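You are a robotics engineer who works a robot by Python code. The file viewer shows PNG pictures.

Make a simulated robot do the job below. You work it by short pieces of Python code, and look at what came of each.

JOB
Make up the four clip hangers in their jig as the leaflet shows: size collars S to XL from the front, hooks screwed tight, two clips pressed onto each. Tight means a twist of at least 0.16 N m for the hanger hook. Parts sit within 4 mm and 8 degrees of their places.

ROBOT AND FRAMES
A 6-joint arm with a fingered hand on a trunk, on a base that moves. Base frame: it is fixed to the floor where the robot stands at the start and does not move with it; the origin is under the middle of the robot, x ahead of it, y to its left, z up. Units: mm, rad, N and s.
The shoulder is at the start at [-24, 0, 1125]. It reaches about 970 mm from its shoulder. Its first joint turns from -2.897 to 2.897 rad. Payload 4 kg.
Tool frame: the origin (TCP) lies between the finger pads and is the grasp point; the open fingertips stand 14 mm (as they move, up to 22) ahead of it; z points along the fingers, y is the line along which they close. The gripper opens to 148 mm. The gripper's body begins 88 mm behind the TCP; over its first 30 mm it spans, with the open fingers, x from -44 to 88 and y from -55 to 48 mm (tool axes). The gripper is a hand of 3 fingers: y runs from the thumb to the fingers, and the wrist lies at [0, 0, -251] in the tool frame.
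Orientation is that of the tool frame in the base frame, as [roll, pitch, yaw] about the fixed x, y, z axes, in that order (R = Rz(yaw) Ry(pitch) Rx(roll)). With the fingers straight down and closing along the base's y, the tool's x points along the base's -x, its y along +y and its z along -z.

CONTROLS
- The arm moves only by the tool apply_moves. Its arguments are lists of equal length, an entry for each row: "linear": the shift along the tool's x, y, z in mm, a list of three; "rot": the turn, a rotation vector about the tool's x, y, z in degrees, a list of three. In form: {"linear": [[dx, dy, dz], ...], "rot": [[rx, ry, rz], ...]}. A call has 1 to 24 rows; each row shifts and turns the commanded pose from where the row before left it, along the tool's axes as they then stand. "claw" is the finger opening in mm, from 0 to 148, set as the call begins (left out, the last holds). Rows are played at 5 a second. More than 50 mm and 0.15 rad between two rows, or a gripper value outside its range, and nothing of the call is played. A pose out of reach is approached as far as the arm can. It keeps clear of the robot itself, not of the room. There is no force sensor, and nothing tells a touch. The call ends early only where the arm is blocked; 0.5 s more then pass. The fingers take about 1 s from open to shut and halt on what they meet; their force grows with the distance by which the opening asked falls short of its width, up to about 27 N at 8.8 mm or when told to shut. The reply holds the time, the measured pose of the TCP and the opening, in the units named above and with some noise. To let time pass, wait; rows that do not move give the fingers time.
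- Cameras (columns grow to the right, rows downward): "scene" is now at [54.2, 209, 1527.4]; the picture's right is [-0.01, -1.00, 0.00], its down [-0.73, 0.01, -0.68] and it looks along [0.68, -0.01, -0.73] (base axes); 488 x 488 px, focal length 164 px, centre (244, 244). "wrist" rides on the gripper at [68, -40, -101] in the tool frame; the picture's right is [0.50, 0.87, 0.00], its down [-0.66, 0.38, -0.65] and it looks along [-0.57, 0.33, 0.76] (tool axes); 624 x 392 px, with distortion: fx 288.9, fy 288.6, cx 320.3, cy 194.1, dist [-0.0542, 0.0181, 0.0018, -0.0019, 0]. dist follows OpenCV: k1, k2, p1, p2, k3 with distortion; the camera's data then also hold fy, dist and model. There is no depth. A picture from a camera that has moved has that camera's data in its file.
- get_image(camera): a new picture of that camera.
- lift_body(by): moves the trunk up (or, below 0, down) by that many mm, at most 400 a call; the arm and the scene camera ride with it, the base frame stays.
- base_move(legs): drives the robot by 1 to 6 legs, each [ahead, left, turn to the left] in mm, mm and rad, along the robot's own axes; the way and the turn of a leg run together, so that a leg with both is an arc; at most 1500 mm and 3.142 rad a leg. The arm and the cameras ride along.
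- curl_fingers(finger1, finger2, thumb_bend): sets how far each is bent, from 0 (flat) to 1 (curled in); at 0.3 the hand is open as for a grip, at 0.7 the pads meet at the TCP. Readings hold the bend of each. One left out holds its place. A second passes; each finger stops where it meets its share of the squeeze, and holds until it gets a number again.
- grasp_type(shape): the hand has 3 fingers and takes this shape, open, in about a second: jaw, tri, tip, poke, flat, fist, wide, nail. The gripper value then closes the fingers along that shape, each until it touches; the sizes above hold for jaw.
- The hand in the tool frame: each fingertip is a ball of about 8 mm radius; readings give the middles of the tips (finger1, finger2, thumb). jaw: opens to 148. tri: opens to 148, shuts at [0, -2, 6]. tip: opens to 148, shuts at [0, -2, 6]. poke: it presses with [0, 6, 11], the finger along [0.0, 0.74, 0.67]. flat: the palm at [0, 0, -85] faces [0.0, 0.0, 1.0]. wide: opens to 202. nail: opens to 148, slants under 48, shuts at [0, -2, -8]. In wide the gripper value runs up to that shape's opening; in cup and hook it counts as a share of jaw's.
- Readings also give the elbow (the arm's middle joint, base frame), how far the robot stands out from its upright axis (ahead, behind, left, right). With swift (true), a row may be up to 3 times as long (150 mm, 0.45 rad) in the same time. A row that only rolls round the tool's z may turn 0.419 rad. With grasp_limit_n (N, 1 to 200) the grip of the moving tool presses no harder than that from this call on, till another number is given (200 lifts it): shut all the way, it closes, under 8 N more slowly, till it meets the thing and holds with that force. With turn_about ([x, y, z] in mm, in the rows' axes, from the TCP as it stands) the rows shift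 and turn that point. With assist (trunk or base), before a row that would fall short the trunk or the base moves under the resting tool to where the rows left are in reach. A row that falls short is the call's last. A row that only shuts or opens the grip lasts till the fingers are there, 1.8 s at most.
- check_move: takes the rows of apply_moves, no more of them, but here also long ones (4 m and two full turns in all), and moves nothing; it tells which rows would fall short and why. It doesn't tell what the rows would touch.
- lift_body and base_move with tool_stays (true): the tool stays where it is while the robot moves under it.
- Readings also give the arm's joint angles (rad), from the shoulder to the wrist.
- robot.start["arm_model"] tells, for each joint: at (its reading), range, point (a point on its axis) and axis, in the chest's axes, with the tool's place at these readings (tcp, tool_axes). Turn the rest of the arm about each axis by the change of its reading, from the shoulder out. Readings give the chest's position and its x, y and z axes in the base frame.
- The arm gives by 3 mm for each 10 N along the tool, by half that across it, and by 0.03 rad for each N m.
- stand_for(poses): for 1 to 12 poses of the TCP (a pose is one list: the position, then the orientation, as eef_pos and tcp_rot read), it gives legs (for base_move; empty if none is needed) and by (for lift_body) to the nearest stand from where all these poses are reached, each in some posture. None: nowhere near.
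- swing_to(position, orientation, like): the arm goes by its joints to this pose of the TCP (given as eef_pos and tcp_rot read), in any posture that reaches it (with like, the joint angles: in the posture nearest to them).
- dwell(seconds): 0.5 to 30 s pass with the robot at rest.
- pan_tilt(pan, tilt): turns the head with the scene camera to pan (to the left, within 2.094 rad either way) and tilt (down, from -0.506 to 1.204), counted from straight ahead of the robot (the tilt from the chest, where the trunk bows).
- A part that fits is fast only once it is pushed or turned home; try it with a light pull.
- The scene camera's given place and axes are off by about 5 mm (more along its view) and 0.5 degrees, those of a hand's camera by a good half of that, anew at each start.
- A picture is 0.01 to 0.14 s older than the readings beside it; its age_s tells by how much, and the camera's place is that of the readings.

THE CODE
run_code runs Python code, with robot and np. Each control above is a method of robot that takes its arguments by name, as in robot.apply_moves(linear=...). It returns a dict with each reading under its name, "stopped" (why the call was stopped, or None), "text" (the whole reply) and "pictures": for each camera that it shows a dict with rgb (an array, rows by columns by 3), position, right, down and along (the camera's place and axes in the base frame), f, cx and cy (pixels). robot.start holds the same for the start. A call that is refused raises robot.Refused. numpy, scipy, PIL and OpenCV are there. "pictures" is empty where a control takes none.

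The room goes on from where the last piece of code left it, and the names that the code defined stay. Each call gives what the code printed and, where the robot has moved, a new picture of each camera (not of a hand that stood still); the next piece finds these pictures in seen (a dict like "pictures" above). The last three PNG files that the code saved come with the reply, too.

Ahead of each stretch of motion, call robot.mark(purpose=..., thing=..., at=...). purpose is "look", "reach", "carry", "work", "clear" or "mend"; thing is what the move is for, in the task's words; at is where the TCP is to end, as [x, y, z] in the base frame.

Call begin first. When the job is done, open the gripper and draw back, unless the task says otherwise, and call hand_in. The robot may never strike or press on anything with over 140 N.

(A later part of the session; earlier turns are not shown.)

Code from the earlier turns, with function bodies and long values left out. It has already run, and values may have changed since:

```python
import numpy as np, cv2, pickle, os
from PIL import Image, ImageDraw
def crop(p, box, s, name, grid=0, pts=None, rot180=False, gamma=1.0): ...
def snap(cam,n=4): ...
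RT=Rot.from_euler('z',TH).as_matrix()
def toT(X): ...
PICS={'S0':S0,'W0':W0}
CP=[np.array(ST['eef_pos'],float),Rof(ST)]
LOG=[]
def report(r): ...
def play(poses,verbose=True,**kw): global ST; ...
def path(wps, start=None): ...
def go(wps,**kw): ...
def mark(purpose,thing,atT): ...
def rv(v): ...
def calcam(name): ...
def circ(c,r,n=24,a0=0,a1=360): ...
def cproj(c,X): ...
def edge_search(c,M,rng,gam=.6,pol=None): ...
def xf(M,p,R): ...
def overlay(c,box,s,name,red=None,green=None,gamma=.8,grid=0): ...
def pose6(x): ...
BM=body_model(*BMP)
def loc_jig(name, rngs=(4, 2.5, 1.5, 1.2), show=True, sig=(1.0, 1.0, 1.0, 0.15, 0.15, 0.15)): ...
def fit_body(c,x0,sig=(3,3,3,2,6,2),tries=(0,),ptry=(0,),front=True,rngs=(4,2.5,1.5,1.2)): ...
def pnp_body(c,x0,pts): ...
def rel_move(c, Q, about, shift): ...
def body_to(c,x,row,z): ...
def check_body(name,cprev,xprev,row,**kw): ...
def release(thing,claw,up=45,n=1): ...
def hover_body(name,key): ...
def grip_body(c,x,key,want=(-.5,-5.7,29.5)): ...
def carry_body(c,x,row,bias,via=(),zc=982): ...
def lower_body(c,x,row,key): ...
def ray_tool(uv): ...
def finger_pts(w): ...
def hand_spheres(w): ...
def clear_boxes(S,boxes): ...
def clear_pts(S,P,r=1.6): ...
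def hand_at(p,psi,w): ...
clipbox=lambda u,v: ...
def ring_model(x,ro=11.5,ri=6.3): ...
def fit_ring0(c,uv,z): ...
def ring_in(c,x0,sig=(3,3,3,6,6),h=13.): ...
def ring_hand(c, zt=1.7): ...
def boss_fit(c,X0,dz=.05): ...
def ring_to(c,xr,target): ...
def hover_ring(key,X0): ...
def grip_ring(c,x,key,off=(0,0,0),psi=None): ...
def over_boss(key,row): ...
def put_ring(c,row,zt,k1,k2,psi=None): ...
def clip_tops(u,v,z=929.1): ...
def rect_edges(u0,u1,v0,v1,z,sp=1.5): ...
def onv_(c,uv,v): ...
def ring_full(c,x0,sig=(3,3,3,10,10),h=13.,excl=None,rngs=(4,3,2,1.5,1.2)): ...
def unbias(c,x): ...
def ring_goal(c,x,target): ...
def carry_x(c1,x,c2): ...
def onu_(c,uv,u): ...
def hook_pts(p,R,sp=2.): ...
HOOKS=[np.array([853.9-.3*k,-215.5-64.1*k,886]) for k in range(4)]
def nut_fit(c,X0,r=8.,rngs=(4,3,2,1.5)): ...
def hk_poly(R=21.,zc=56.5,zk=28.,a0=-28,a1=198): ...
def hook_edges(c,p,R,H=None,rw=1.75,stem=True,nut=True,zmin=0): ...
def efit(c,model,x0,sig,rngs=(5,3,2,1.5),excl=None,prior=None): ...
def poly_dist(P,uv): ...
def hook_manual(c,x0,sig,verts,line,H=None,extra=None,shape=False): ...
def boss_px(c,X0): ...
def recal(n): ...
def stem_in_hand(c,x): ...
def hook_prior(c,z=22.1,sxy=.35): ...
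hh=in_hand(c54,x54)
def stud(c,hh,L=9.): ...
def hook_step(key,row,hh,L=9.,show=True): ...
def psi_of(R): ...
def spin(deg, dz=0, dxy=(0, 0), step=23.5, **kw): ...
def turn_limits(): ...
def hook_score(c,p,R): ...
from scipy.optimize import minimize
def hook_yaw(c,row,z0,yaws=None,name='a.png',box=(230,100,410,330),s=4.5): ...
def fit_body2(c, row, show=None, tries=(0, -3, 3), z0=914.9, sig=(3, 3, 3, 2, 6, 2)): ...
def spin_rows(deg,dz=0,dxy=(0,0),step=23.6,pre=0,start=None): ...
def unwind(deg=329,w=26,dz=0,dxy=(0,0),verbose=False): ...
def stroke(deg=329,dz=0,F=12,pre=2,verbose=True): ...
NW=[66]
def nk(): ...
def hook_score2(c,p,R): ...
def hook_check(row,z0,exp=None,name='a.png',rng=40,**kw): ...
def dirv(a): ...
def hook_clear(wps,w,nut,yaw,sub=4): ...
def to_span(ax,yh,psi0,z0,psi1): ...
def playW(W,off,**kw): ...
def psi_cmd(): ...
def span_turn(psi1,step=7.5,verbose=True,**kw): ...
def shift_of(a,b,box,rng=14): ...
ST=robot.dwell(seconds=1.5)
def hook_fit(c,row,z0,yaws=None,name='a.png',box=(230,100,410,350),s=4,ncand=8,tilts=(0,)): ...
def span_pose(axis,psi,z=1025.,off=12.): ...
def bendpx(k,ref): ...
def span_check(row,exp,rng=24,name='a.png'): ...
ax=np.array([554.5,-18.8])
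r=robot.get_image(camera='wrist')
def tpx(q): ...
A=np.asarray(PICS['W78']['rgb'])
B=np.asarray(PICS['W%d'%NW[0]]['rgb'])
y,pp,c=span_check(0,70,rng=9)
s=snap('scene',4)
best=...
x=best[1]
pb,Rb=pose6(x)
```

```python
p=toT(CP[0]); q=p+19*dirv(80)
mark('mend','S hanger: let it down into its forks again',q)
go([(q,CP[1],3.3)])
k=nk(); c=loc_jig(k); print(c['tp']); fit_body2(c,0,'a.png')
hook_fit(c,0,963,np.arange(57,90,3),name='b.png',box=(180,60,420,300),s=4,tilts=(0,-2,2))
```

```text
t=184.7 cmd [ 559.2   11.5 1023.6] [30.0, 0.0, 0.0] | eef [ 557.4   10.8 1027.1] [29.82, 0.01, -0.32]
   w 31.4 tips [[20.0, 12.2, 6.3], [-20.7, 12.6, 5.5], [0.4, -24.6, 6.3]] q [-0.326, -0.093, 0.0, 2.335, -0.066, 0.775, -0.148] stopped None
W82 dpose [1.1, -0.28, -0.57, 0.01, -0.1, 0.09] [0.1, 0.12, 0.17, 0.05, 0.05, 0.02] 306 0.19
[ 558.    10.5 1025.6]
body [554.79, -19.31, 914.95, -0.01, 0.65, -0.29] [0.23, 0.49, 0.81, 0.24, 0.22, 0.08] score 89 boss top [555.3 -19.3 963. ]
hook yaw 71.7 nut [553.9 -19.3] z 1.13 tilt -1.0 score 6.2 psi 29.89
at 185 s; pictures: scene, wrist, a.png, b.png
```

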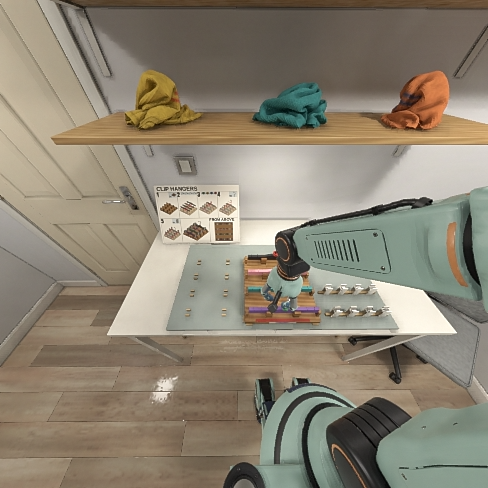

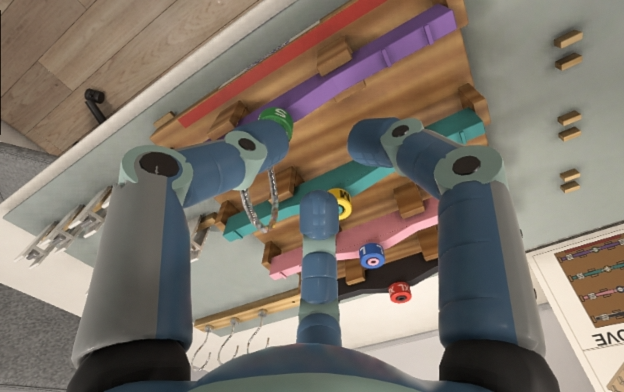

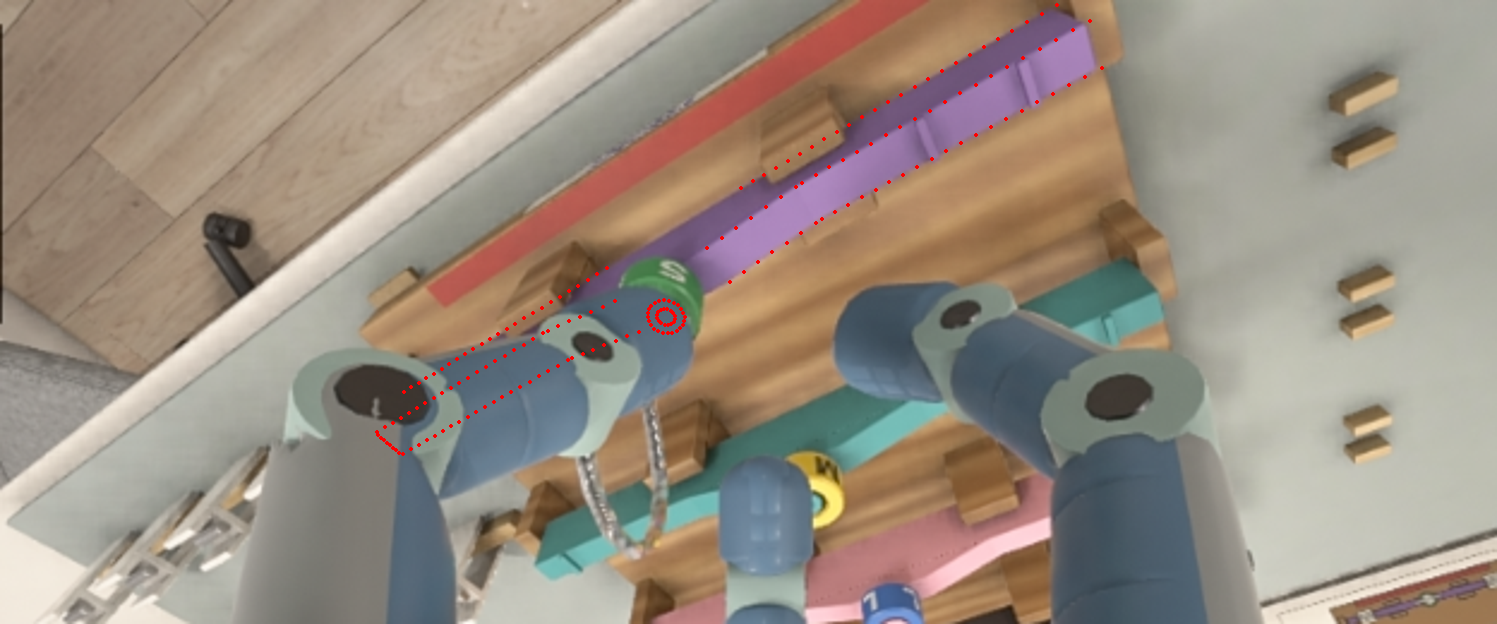

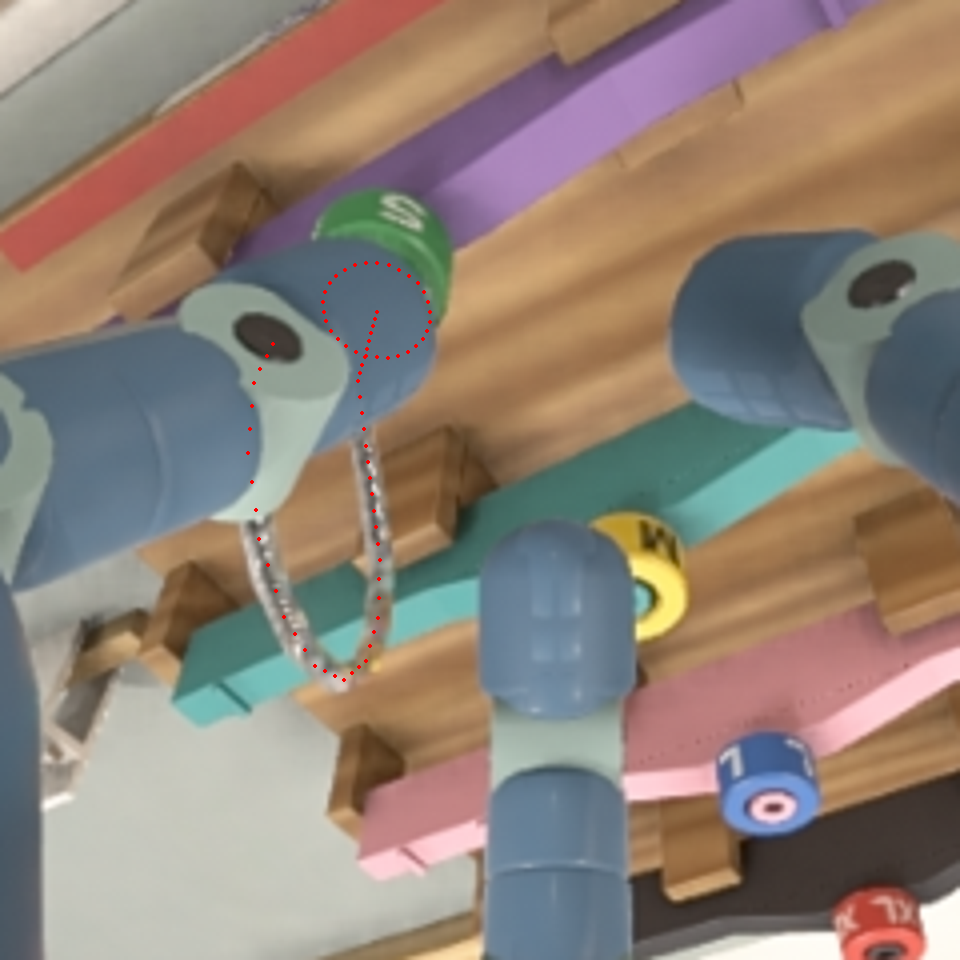

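```python
def G_pose(ax,psi,z=1025.,gap=8.5): return np.r_[ax[0],ax[1],z]-gap*dirv(psi+90)+15.6*dirv(psi)
ax=np.array([555.0,-19.5]); yh=72.; psi=yh-90; OFF=np.array([1.6,0.2,-1.2])
p=toT(CP[0])-OFF
Wp=[(p+[1,4,36],30.),(G_pose(ax,psi,1061,13),psi),(G_pose(ax,psi,1025,12),psi),(G_pose(ax,psi),psi)]
print(hook_clear([(p,30.),Wp[0]],32,[*ax,963],yh,8),hook_clear(Wp,59,[*ax,963],yh,10))
mark('work','hook of the S hanger: last twist by finger and thumb',Wp[-1][0])
go([(Wp[0][0]+OFF,30,20)],verbose=False)
go([(Wp[1][0]+OFF,psi,45),(Wp[2][0]+OFF,psi,15),(Wp[3][0]+OFF,psi,5)],claw=59,grasp_limit_n=12)
def G_check(row,exp,rng=9,name='a.png'):
    k=nk(); c=loc_jig(k,show=False); y,pp=hook_fit(c,row,963.,np.arange(exp-rng,exp+rng+1,3),name=None,tilts=(0,-2,2))
    ps=psi_of(RT@c['tR']); p_,R_=c['hook']; tips=np.array(ST['fingertips'])@c['tR'].T+c['tp']
    print('  ',k,'lag of hand',round(ps-psi_cmd(),2),'tcp',np.round(c['tp'],1),'tips in hook frame',np.round((tips-p_)@R_,1).tolist(),'bend',ST['bend'])
    overlay(c,(180,60,460,300),4,name,cproj(c,hook_pts(p_,R_)))
    return y,pp,c
y,pp,c=G_check(0,72); print('wanted',Wp[-1][0])
```

```text
[np.float64(-0.6)] [np.float64(13.8), np.float64(1.4), np.float64(-2.1)]
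t=188.1 cmd [ 568.8  -32.2 1023.8] [-18.0, 0.0, 0.0] | eef [ 566.4  -32.7 1026.8] [-18.02, -0.18, 0.12]
   w 58.7 tips [[31.2, 18.0, 5.9], [-32.6, 18.8, 6.2], [0.0, -38.0, 5.9]] q [-0.169, -0.096, 0.0, 2.337, -0.028, 0.773, 0.504] stopped None
hook yaw 72.2 nut [555.3 -19. ] z -0.27 tilt 0.5 score 9.33 psi -18.14
   W83 lag of hand -0.14 tcp [ 567.4  -33.1 1025.1] tips in hook frame [[21.3, -33.6, 56.7], [-42.5, -34.0, 56.3], [-9.6, 22.6, 56.4]] bend [0.54, 0.54, 0.54]
wanted [ 567.2  -32.4 1025. ]
at 188 s; pictures: scene, wrist, a.png
```

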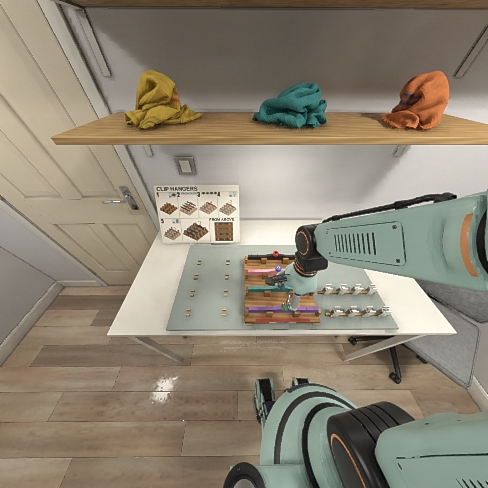

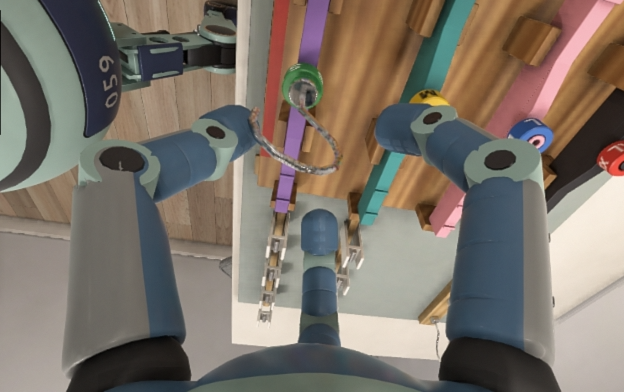

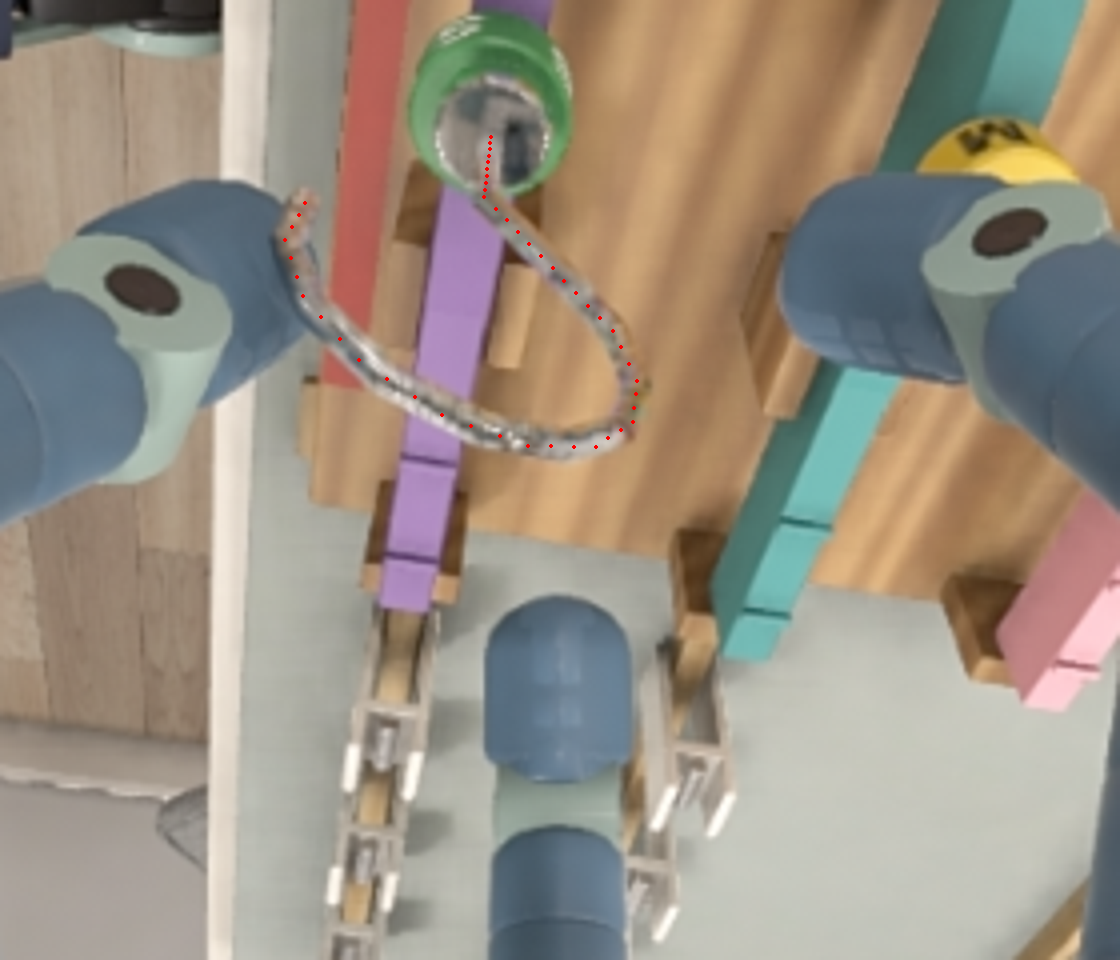

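```python
ST=robot.curl_fingers(finger1=0.73); report(ST); print(ST['text'][-300:])
y,pp,c=G_check(0,68,rng=12)
print('thumb px',shift_of('W83','W84',(200,120,230,146)))
```

```text
t=189.3 cmd [ 568.8  -32.2 1023.8] [-18.0, 0.0, 0.0] | eef [ 566.4  -32.7 1026.8] [-18.02, -0.18, 0.12]
   w 36.9 tips [[18.8, 10.9, 7.1], [-32.6, 18.8, 6.2], [0.0, -38.0, 5.9]] q [-0.169, -0.098, 0.0, 2.337, -0.026, 0.773, 0.504] stopped None
, 1498.5]
trunk travel left (down, up): [-275.0, 42.0]
robot x, y, heading: [293.1, 3.5, 0.295]
stands out: [343.0, 278.0, 336.0, 260.0]
chest position: [238.8, -14.7, 1129.6]
chest axes: [[0.9478, 0.2902, -0.1322], [-0.2928, 0.9562, 0.0001], [0.1264, 0.0387, 0.9912]]
head pan, tilt: [-0.012, 0.822]
hook yaw 73.7 nut [555.3 -19.1] z -0.98 tilt 0.4 score 9.87 psi -18.12
   W84 lag of hand -0.12 tcp [ 567.4  -32.9 1025.1] tips in hook frame [[8.5, -26.5, 56.1], [-43.1, -32.8, 57.0], [-8.7, 22.9, 57.1]] bend [0.62, 0.54, 0.54]
thumb px (array([-0.,  0.]), 1.0)
at 189 s; pictures: scene, wrist, a.png
```

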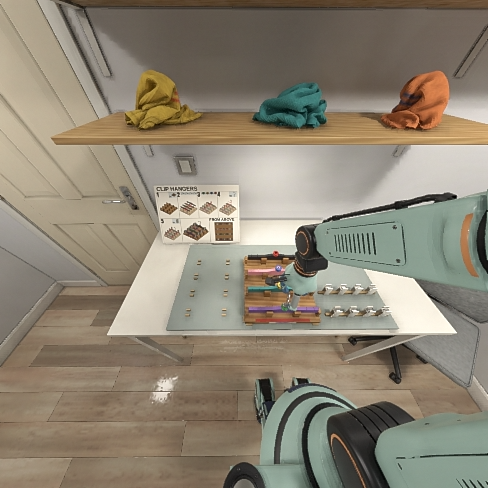

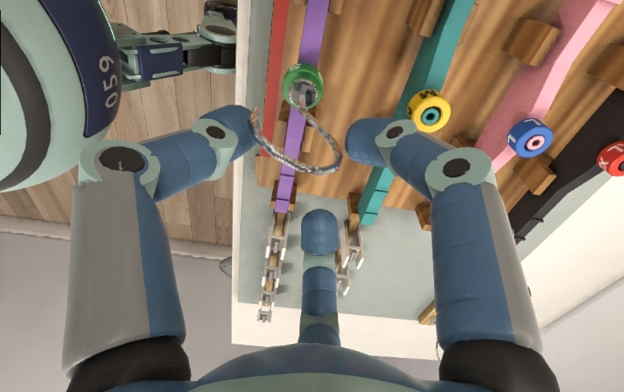

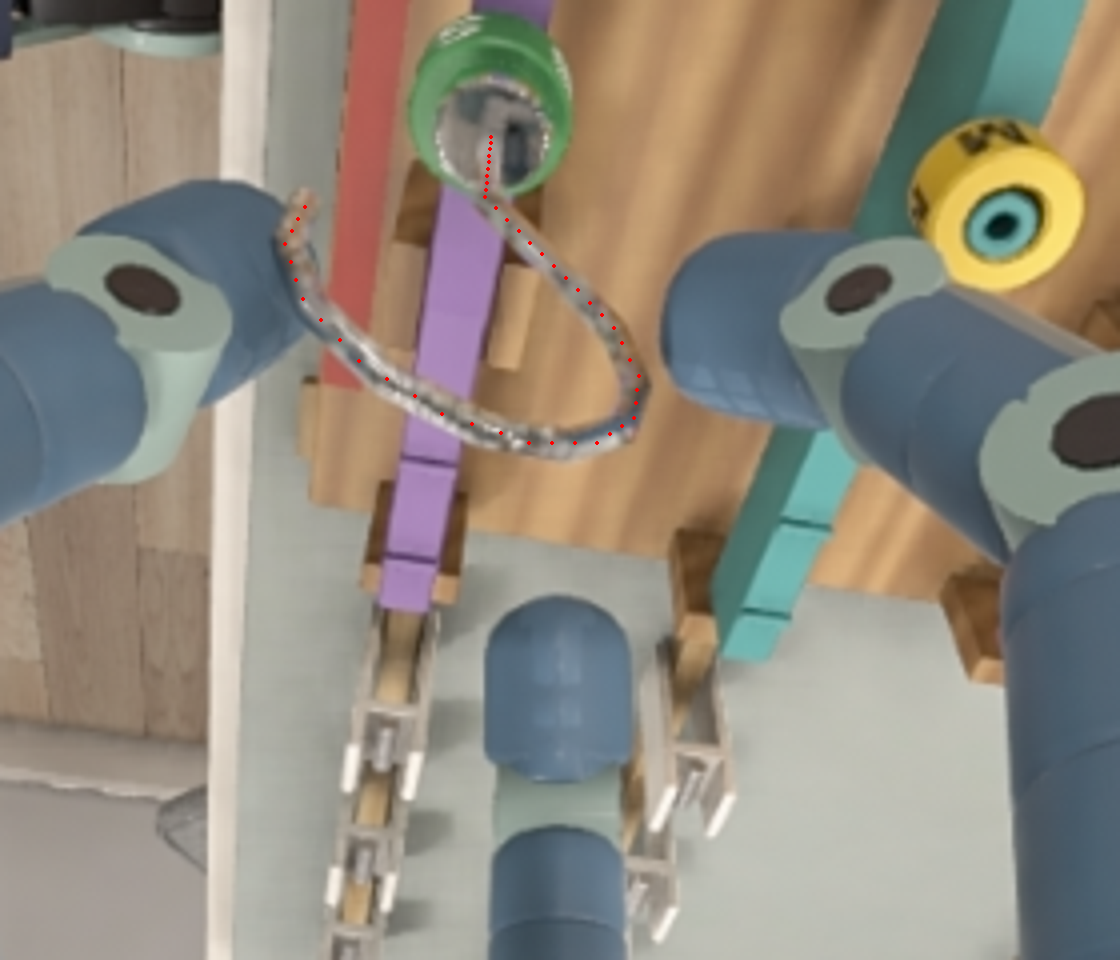

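```python
ST=robot.dwell(seconds=1.0); report(ST)
y,pp,c=G_check(0,68,rng=12)
print('thumb px',shift_of('W83','W%d'%NW[0],(200,120,230,146)))
```

```text
t=190.3 cmd [ 568.8  -32.2 1023.8] [-18.0, 0.0, 0.0] | eef [ 566.3  -32.5 1026.6] [-17.9, -0.18, 0.12]
   w 34.1 tips [[14.9, 7.6, 6.9], [-32.6, 18.8, 6.2], [0.0, -38.0, 5.9]] q [-0.169, -0.096, 0.0, 2.337, -0.026, 0.773, 0.501] stopped None
hook yaw 72.2 nut [554.3 -19.1] z -0.58 tilt -0.9 score 9.84 psi -17.94
   W85 lag of hand 0.06 tcp [ 567.4  -32.9 1024.8] tips in hook frame [[6.0, -25.1, 55.1], [-41.5, -36.2, 55.8], [-8.8, 20.5, 56.9]] bend [0.65, 0.54, 0.54]
thumb px (array([-1.4, -0.7]), 0.98)
at 190 s; pictures: scene, wrist, a.png
```

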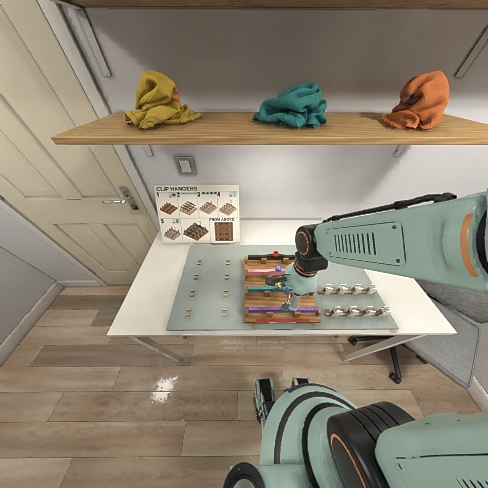

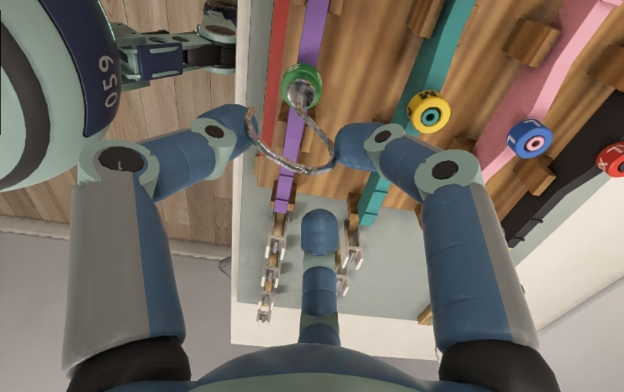

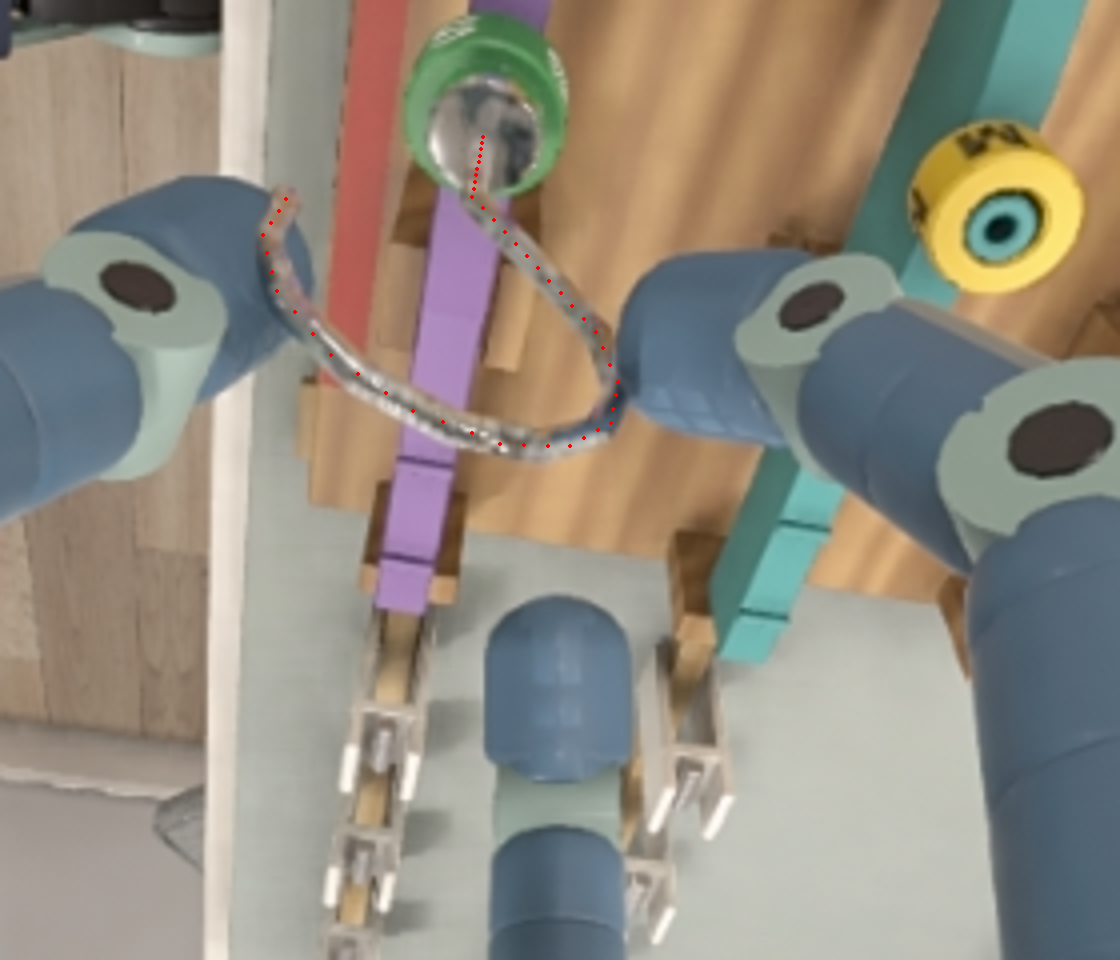

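```python
ST=robot.dwell(seconds=1.0); report(ST)
y,pp,c=G_check(0,68,rng=12)
print('thumb px',shift_of('W83','W%d'%NW[0],(200,120,230,146)),'finger px',shift_of('W85','W%d'%NW[0],(366,122,400,150)))
```

```text
t=191.3 cmd [ 568.8  -32.2 1023.8] [-18.0, 0.0, 0.0] | eef [ 566.4  -32.5 1026.6] [-17.9, -0.18, 0.12]
   w 34.1 tips [[14.9, 7.6, 6.9], [-32.6, 18.8, 6.2], [0.0, -38.0, 5.9]] q [-0.169, -0.096, 0.0, 2.337, -0.026, 0.773, 0.501] stopped None
hook yaw 72.1 nut [554.2 -18.9] z -0.1 tilt -0.7 score 10.03 psi -17.96
   W86 lag of hand 0.04 tcp [ 567.4  -32.9 1024.8] tips in hook frame [[5.8, -25.1, 54.7], [-41.7, -36.2, 55.3], [-9.0, 20.5, 56.3]] bend [0.65, 0.54, 0.54]
thumb px (array([-1.4, -0.7]), 0.98) finger px (array([ 0., -0.]), 1.0)
at 191 s; pictures: scene, wrist, a.png
```

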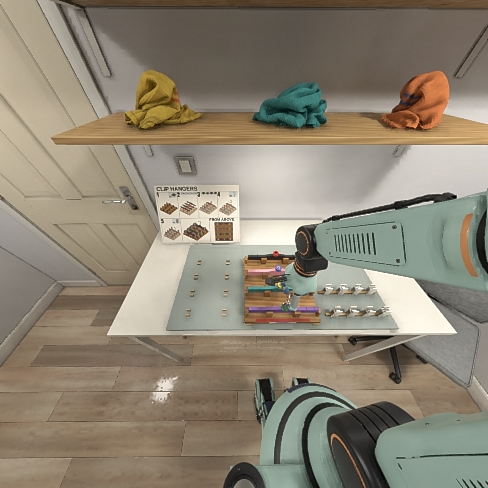

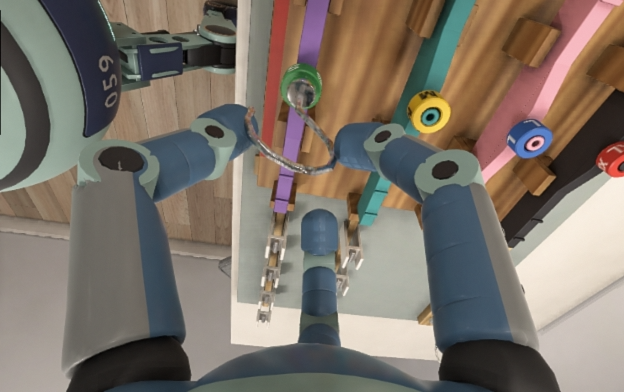

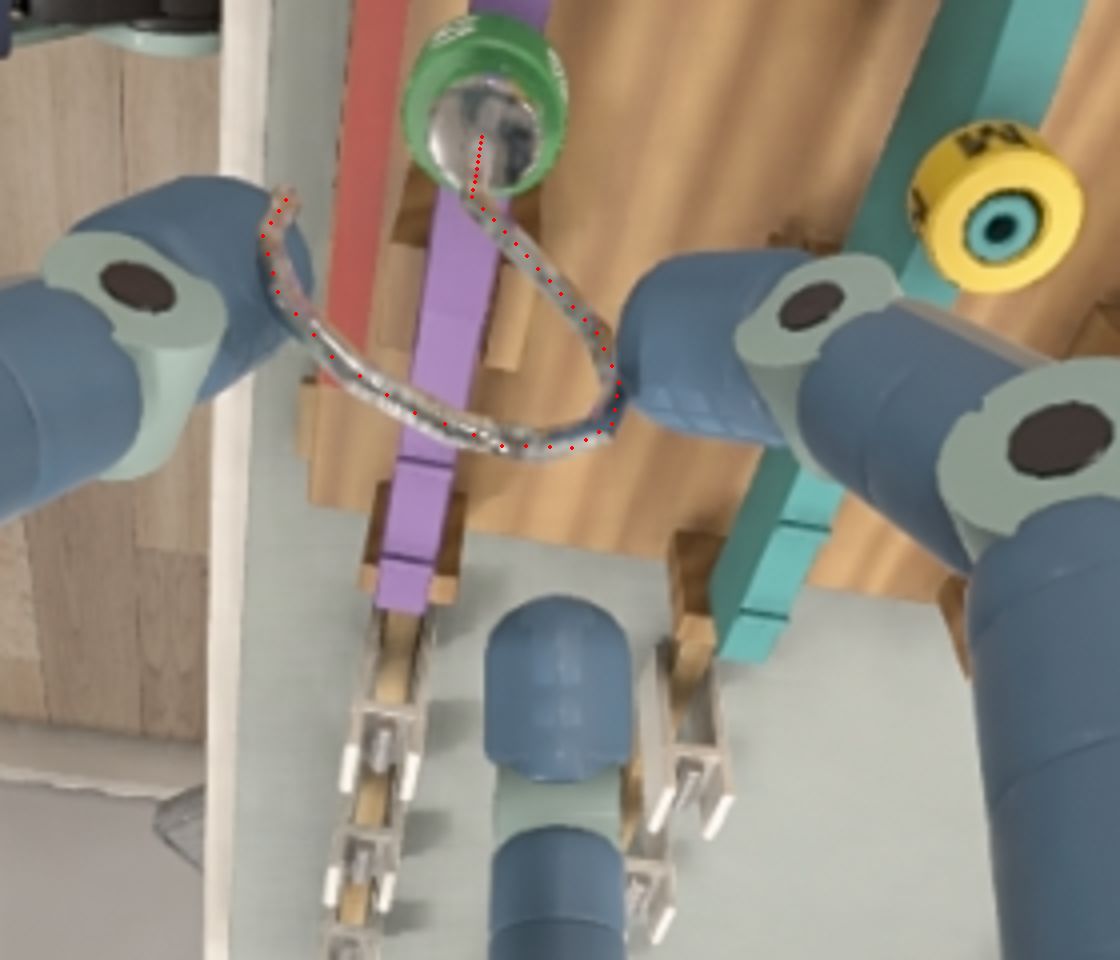

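```python
play([(CP[0].copy(),CP[1].copy())],grasp_limit_n=24,verbose=False)
y,pp,c=G_check(0,68,rng=12)
ST=robot.curl_fingers(finger1=0.76); report(ST)
y,pp,c=G_check(0,68,rng=12)
print('thumb px',shift_of('W83','W%d'%NW[0],(200,120,230,146)),'finger px',shift_of('W85','W%d'%NW[0],(366,122,400,150)))
```

```text
hook yaw 72.4 nut [554.3 -19.3] z -0.68 tilt -0.7 score 10.05 psi -17.96
   W87 lag of hand 0.04 tcp [ 567.4  -33.  1024.8] tips in hook frame [[6.0, -25.0, 55.2], [-41.5, -36.0, 55.9], [-8.6, 20.7, 56.9]] bend [0.65, 0.54, 0.54]
t=192.4 cmd [ 568.8  -32.2 1023.8] [-18.0, 0.0, 0.0] | eef [ 566.5  -32.3 1026.3] [-17.68, -0.18, 0.12]
   w 32.4 tips [[13.5, 7.1, 6.0], [-32.6, 18.8, 6.2], [-0.2, -39.3, 5.1]] q [-0.169, -0.096, 0.0, 2.339, -0.026, 0.771, 0.497] stopped None
hook yaw 70.9 nut [553.3 -19.6] z -1.11 tilt -2.2 score 9.71 psi -17.71
   W88 lag of hand 0.29 tcp [ 567.4  -32.9 1024.6] tips in hook frame [[6.5, -26.4, 55.7], [-39.3, -39.3, 55.6], [-8.3, 19.5, 58.6]] bend [0.67, 0.54, 0.53]
thumb px (array([-2.7, -1.3]), 0.99) finger px (array([-5.3,  2.2]), 0.97)
at 192 s; pictures: scene, wrist, a.png
```

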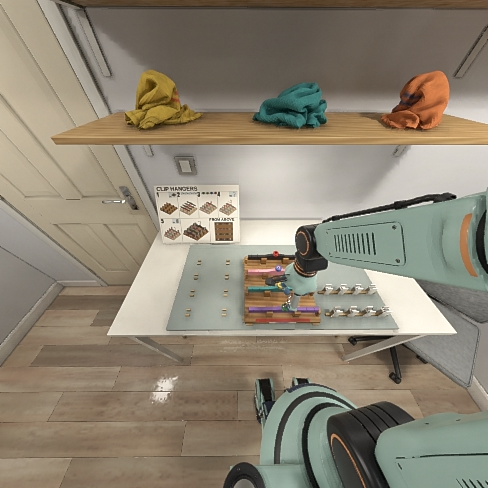

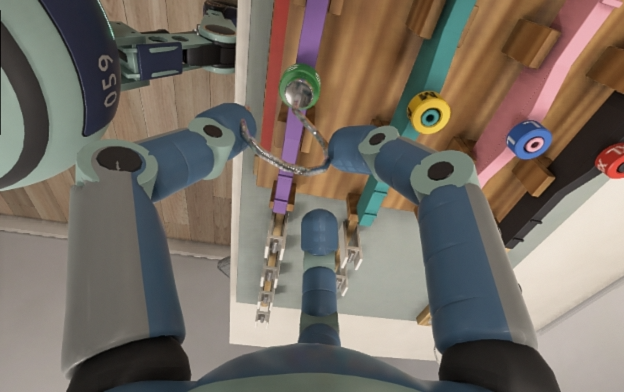

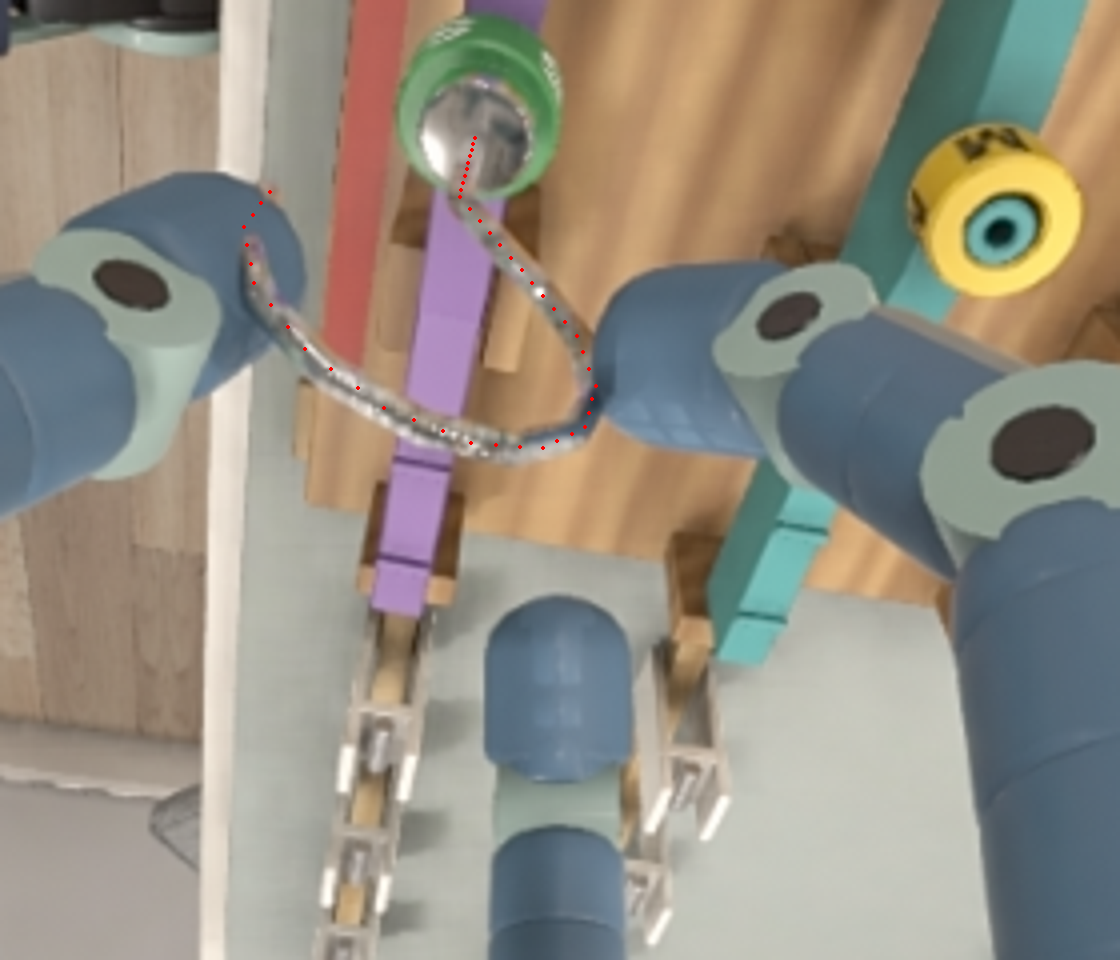

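```python
p=toT(CP[0]); q=p+[0,0,37]-4*dirv(psi_cmd()+90)
mark('clear','hook of the S hanger',q)
play([(CP[0].copy(),CP[1].copy())]+path([(p-3*dirv(psi_cmd()+90)+[0,0,8],CP[1],20),(q,CP[1],30)]),claw=59,verbose=True)
y,pp,c=G_check(0,72); fit_body2(c,0)
print(HOOKS); print(hh)
```

```text
t=193.5 cmd [ 567.6  -36.  1060.8] [-18.0, 0.0, 0.0] | eef [ 564.2  -37.  1065.8] [-18.13, -0.18, 0.3]
   w 57.7 tips [[28.2, 16.2, 5.4], [-32.6, 18.8, 6.2], [-0.2, -39.8, 6.3]] q [-0.159, -0.175, 0.0, 2.288, -0.023, 0.897, 0.489] stopped None
hook yaw 71.6 nut [555.2 -19.2] z -0.87 tilt 0.5 score 9.1 psi -18.19
   W89 lag of hand -0.19 tcp [ 564.9  -36.8 1063.2] tips in hook frame [[14.3, -30.1, 95.9], [-46.5, -32.8, 95.0], [-14.2, 25.9, 94.5]] bend [0.57, 0.53, 0.53]
body [555.73, -18.13, 917.17, 0.43, -0.03, -0.32] [0.13, 0.76, 1.57, 0.39, 0.21, 0.06] score 99 boss top [555.7 -18.5 965.3]
[array([ 853.9, -215.5,  886. ]), array([ 853.6, -279.6,  886. ]), array([ 853.3, -343.7,  886. ]), array([ 853. , -407.8,  886. ])]
(array([ 1.2,  0.4, 22.1]), array([[-0.9, -0.5, -0. ],
       [-0.5,  0.9,  0. ],
       [ 0. ,  0. , -1. ]]))
at 193 s; pictures: scene, wrist, a.png
```

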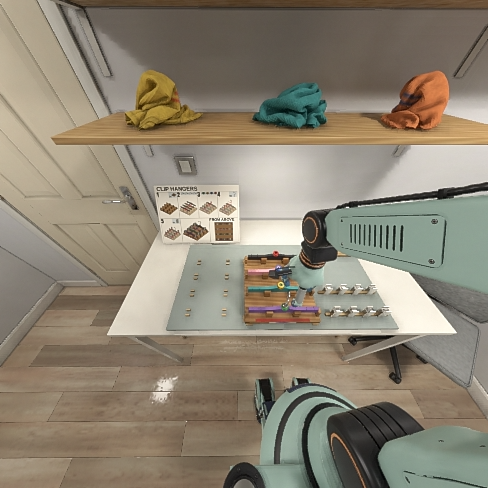

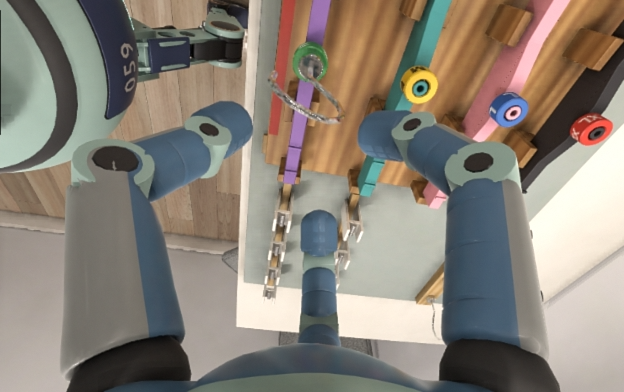

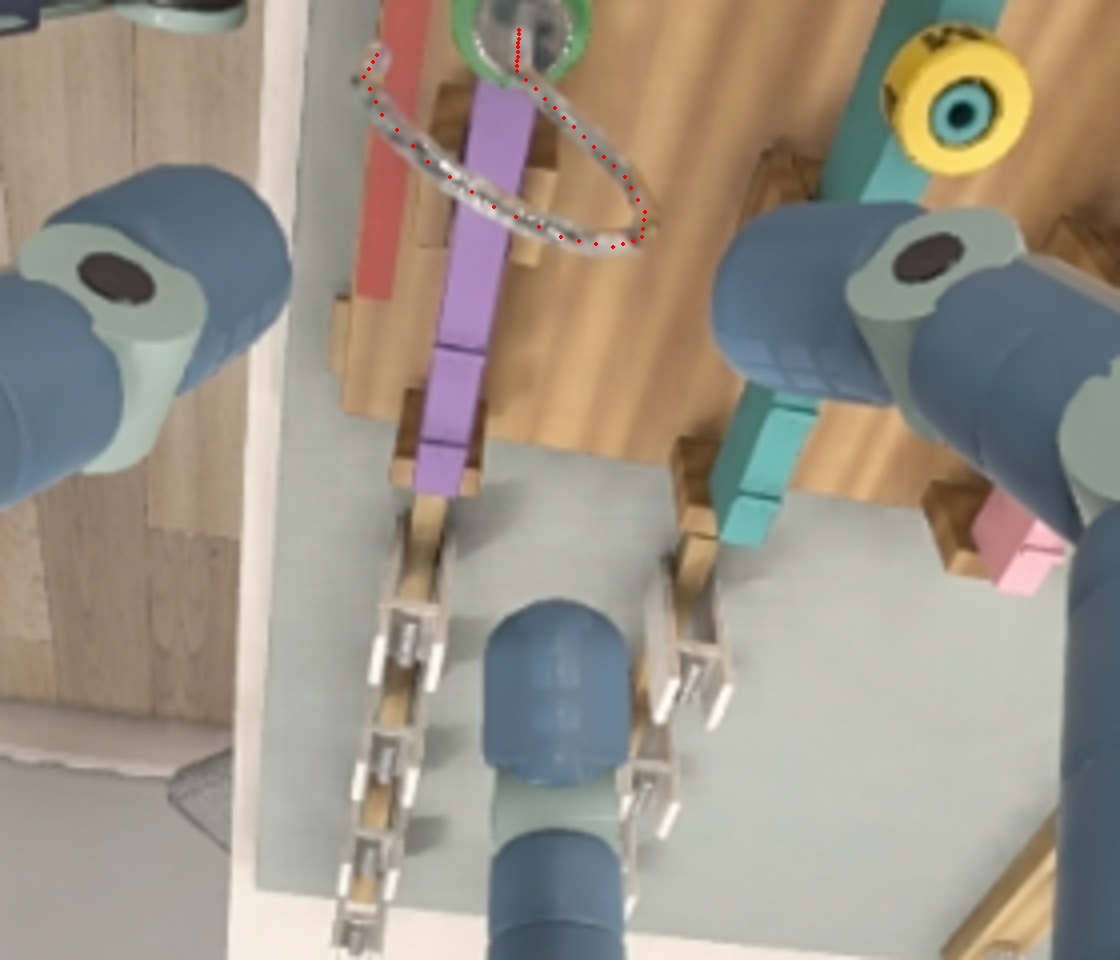

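```python
OFFR=np.array([3,0.8,-0.6])
h=HOOKS[1]; hov=h+[6,0,0]; hov[2]=992
mark('reach','second hook in the rack',[h[0],h[1],908])
p=toT(CP[0]); mid=p+(hov+OFFR-p)*0.3; mid[2]=1058
go([(mid,-18+138*0.3,45),(hov+OFFR,120,45)],claw=44,grasp_limit_n=12)
def rack_fit(c,h,name='a.png',box=(200,20,440,260),s=4,prior=.05):
    def pose(x): return np.r_[h[0]+x[1],h[1]+x[2],886+x[3]],rv([0,0,x[0]])
    cand=sorted([(hook_score2(c,*pose([y,du,dv,0])),y,du,dv) for y in(-6,0,6) for du in np.arange(-4,4.1,1) for dv in np.arange(-4,4.1,1)],reverse=True)[:6]
    best=None
    for sc,y,du,dv in cand:
        f=lambda x:-hook_score2(c,*pose(x))+.3*x[3]**2+.01*x[0]**2
        x0=np.array([y,du,dv,0.]); r=minimize(f,x0,method='Nelder-Mead',options=dict(initial_simplex=np.vstack([x0,x0+np.diag([2,.5,.5,.5])]),xatol=.05,fatol=.005))
        if best is None or r.fun<best.fun: best=r
    p,R=pose(best.x); print('rack hook',np.round(p,2),'yaw',round(best.x[0],1),'score',round(-best.fun,2),'hook-tcp',np.round(p-c['tp'],2),'tcp',np.round(c['tp'],1))
    overlay(c,box,s,name,cproj(c,np.vstack([hook_pts(p,R,sp=3),xf(circ([0,0,7.5],8.3,24),p,R)[:,:3]])))
    return p,best.x[0]
k=nk(); c=calcam(k); ph,yw=rack_fit(c,h,box=(230,0,430,200),s=5)
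```

```text
t=197.8 cmd [ 862.6 -278.8  991.4] [120.0, 0.0, 0.0] | eef [ 859.8 -280.6  993.4] [119.96, 0.02, -0.16]
   w 44.4 tips [[25.1, 14.8, 4.8], [-26.4, 15.7, 6.1], [0.0, -30.1, 5.8]] q [0.325, 0.719, 0.0, 1.133, 0.044, 1.164, -2.431] stopped None
rack hook [ 852.3 -280.6  886.1] yaw 4.3 score 7.99 hook-tcp [  -7.2    0.  -106.8] tcp [ 859.5 -280.6  992.8]
at 198 s; pictures: scene, wrist, a.png
```

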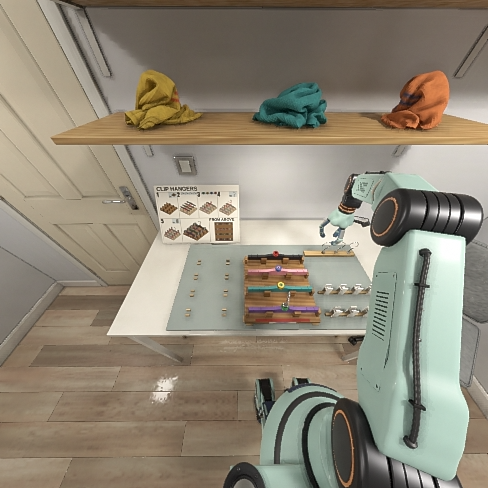

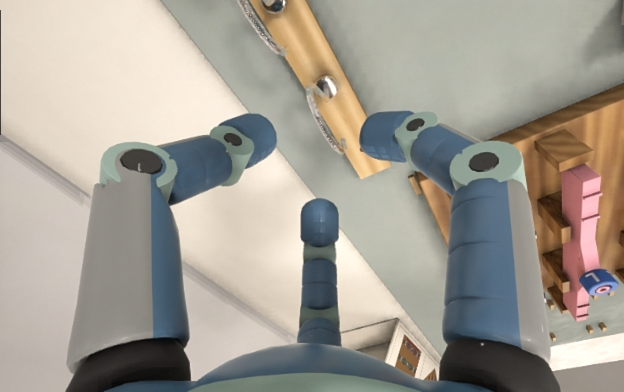

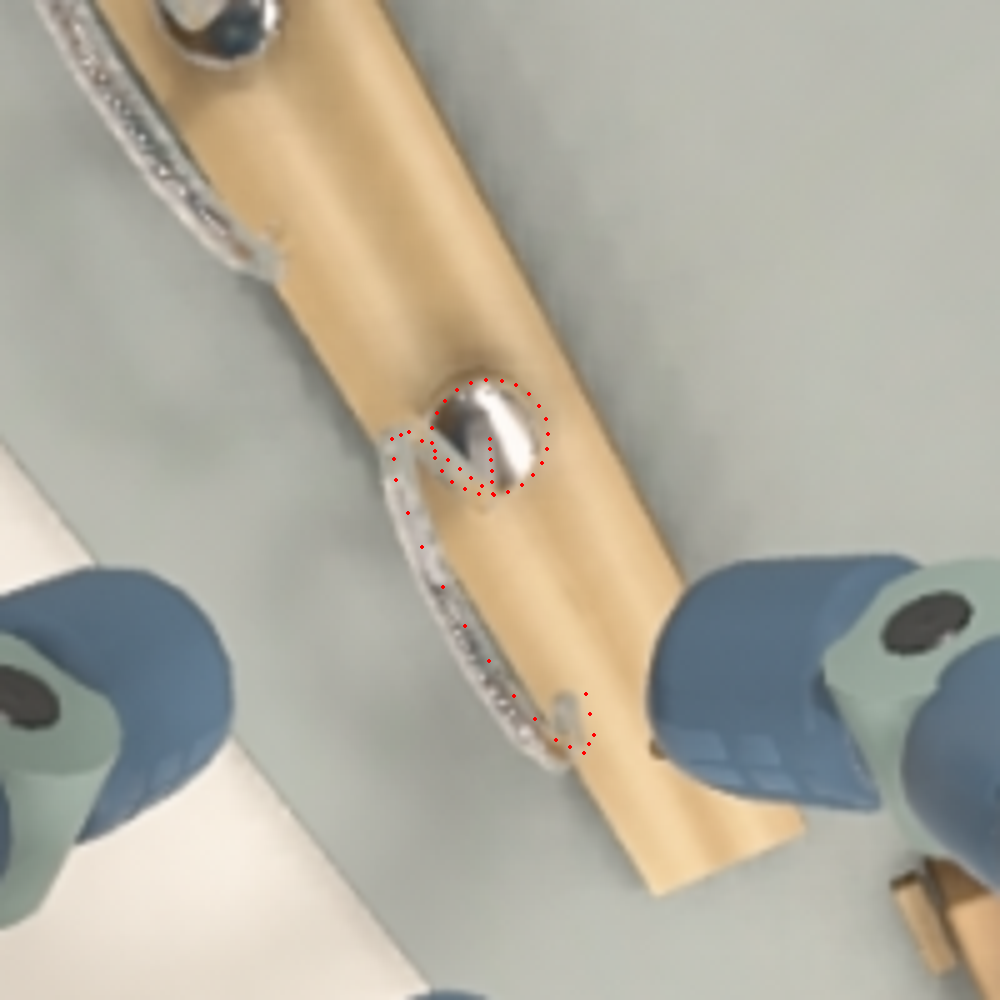

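```python
print([ (np.round(toT(l[0]),1).tolist(), l[2]['grip_width']) for l in LOG if toT(l[0])[0]>840][:8])
tgt=np.array([854.3,-280.4,908.2])
go([(np.r_[hov[:2],926]+OFFR,120,30),(tgt+OFFR+[0,0,3],120,10),(tgt+OFFR,120,3)],claw=44)
k=nk(); c=calcam(k); ph,yw=rack_fit(c,h,box=(230,80,420,320),s=4)
```

```text
[([900.0, -371.0, 985.0], 34.5), ([901.1, -373.1, 930.7], 34.5), ([901.6, -372.7, 888.9], 34.5), ([899.4, -373.2, 886.6], 34.5), ([899.4, -373.2, 886.6], 20.7), ([863.0, -215.0, 992.0], 45.1), ([859.1, -214.3, 905.8], 45.1), ([857.8, -215.6, 907.5], 13.3)]
t=199.2 cmd [ 857.3 -279.6  907.6] [120.0, 0.0, 0.0] | eef [ 854.8 -281.4  909.4] [119.84, 0.02, -0.16]
   w 44.4 tips [[25.1, 14.8, 4.8], [-26.4, 15.7, 6.1], [0.0, -30.1, 5.8]] q [0.321, 0.805, 0.0, 1.223, 0.047, 0.986, -2.435] stopped None
rack hook [ 854.5 -281.5  885.6] yaw -0.6 score 8.97 hook-tcp [ -0.2  -0.1 -23.4] tcp [ 854.7 -281.4  909.1]
at 199 s; pictures: scene, wrist, a.png
```

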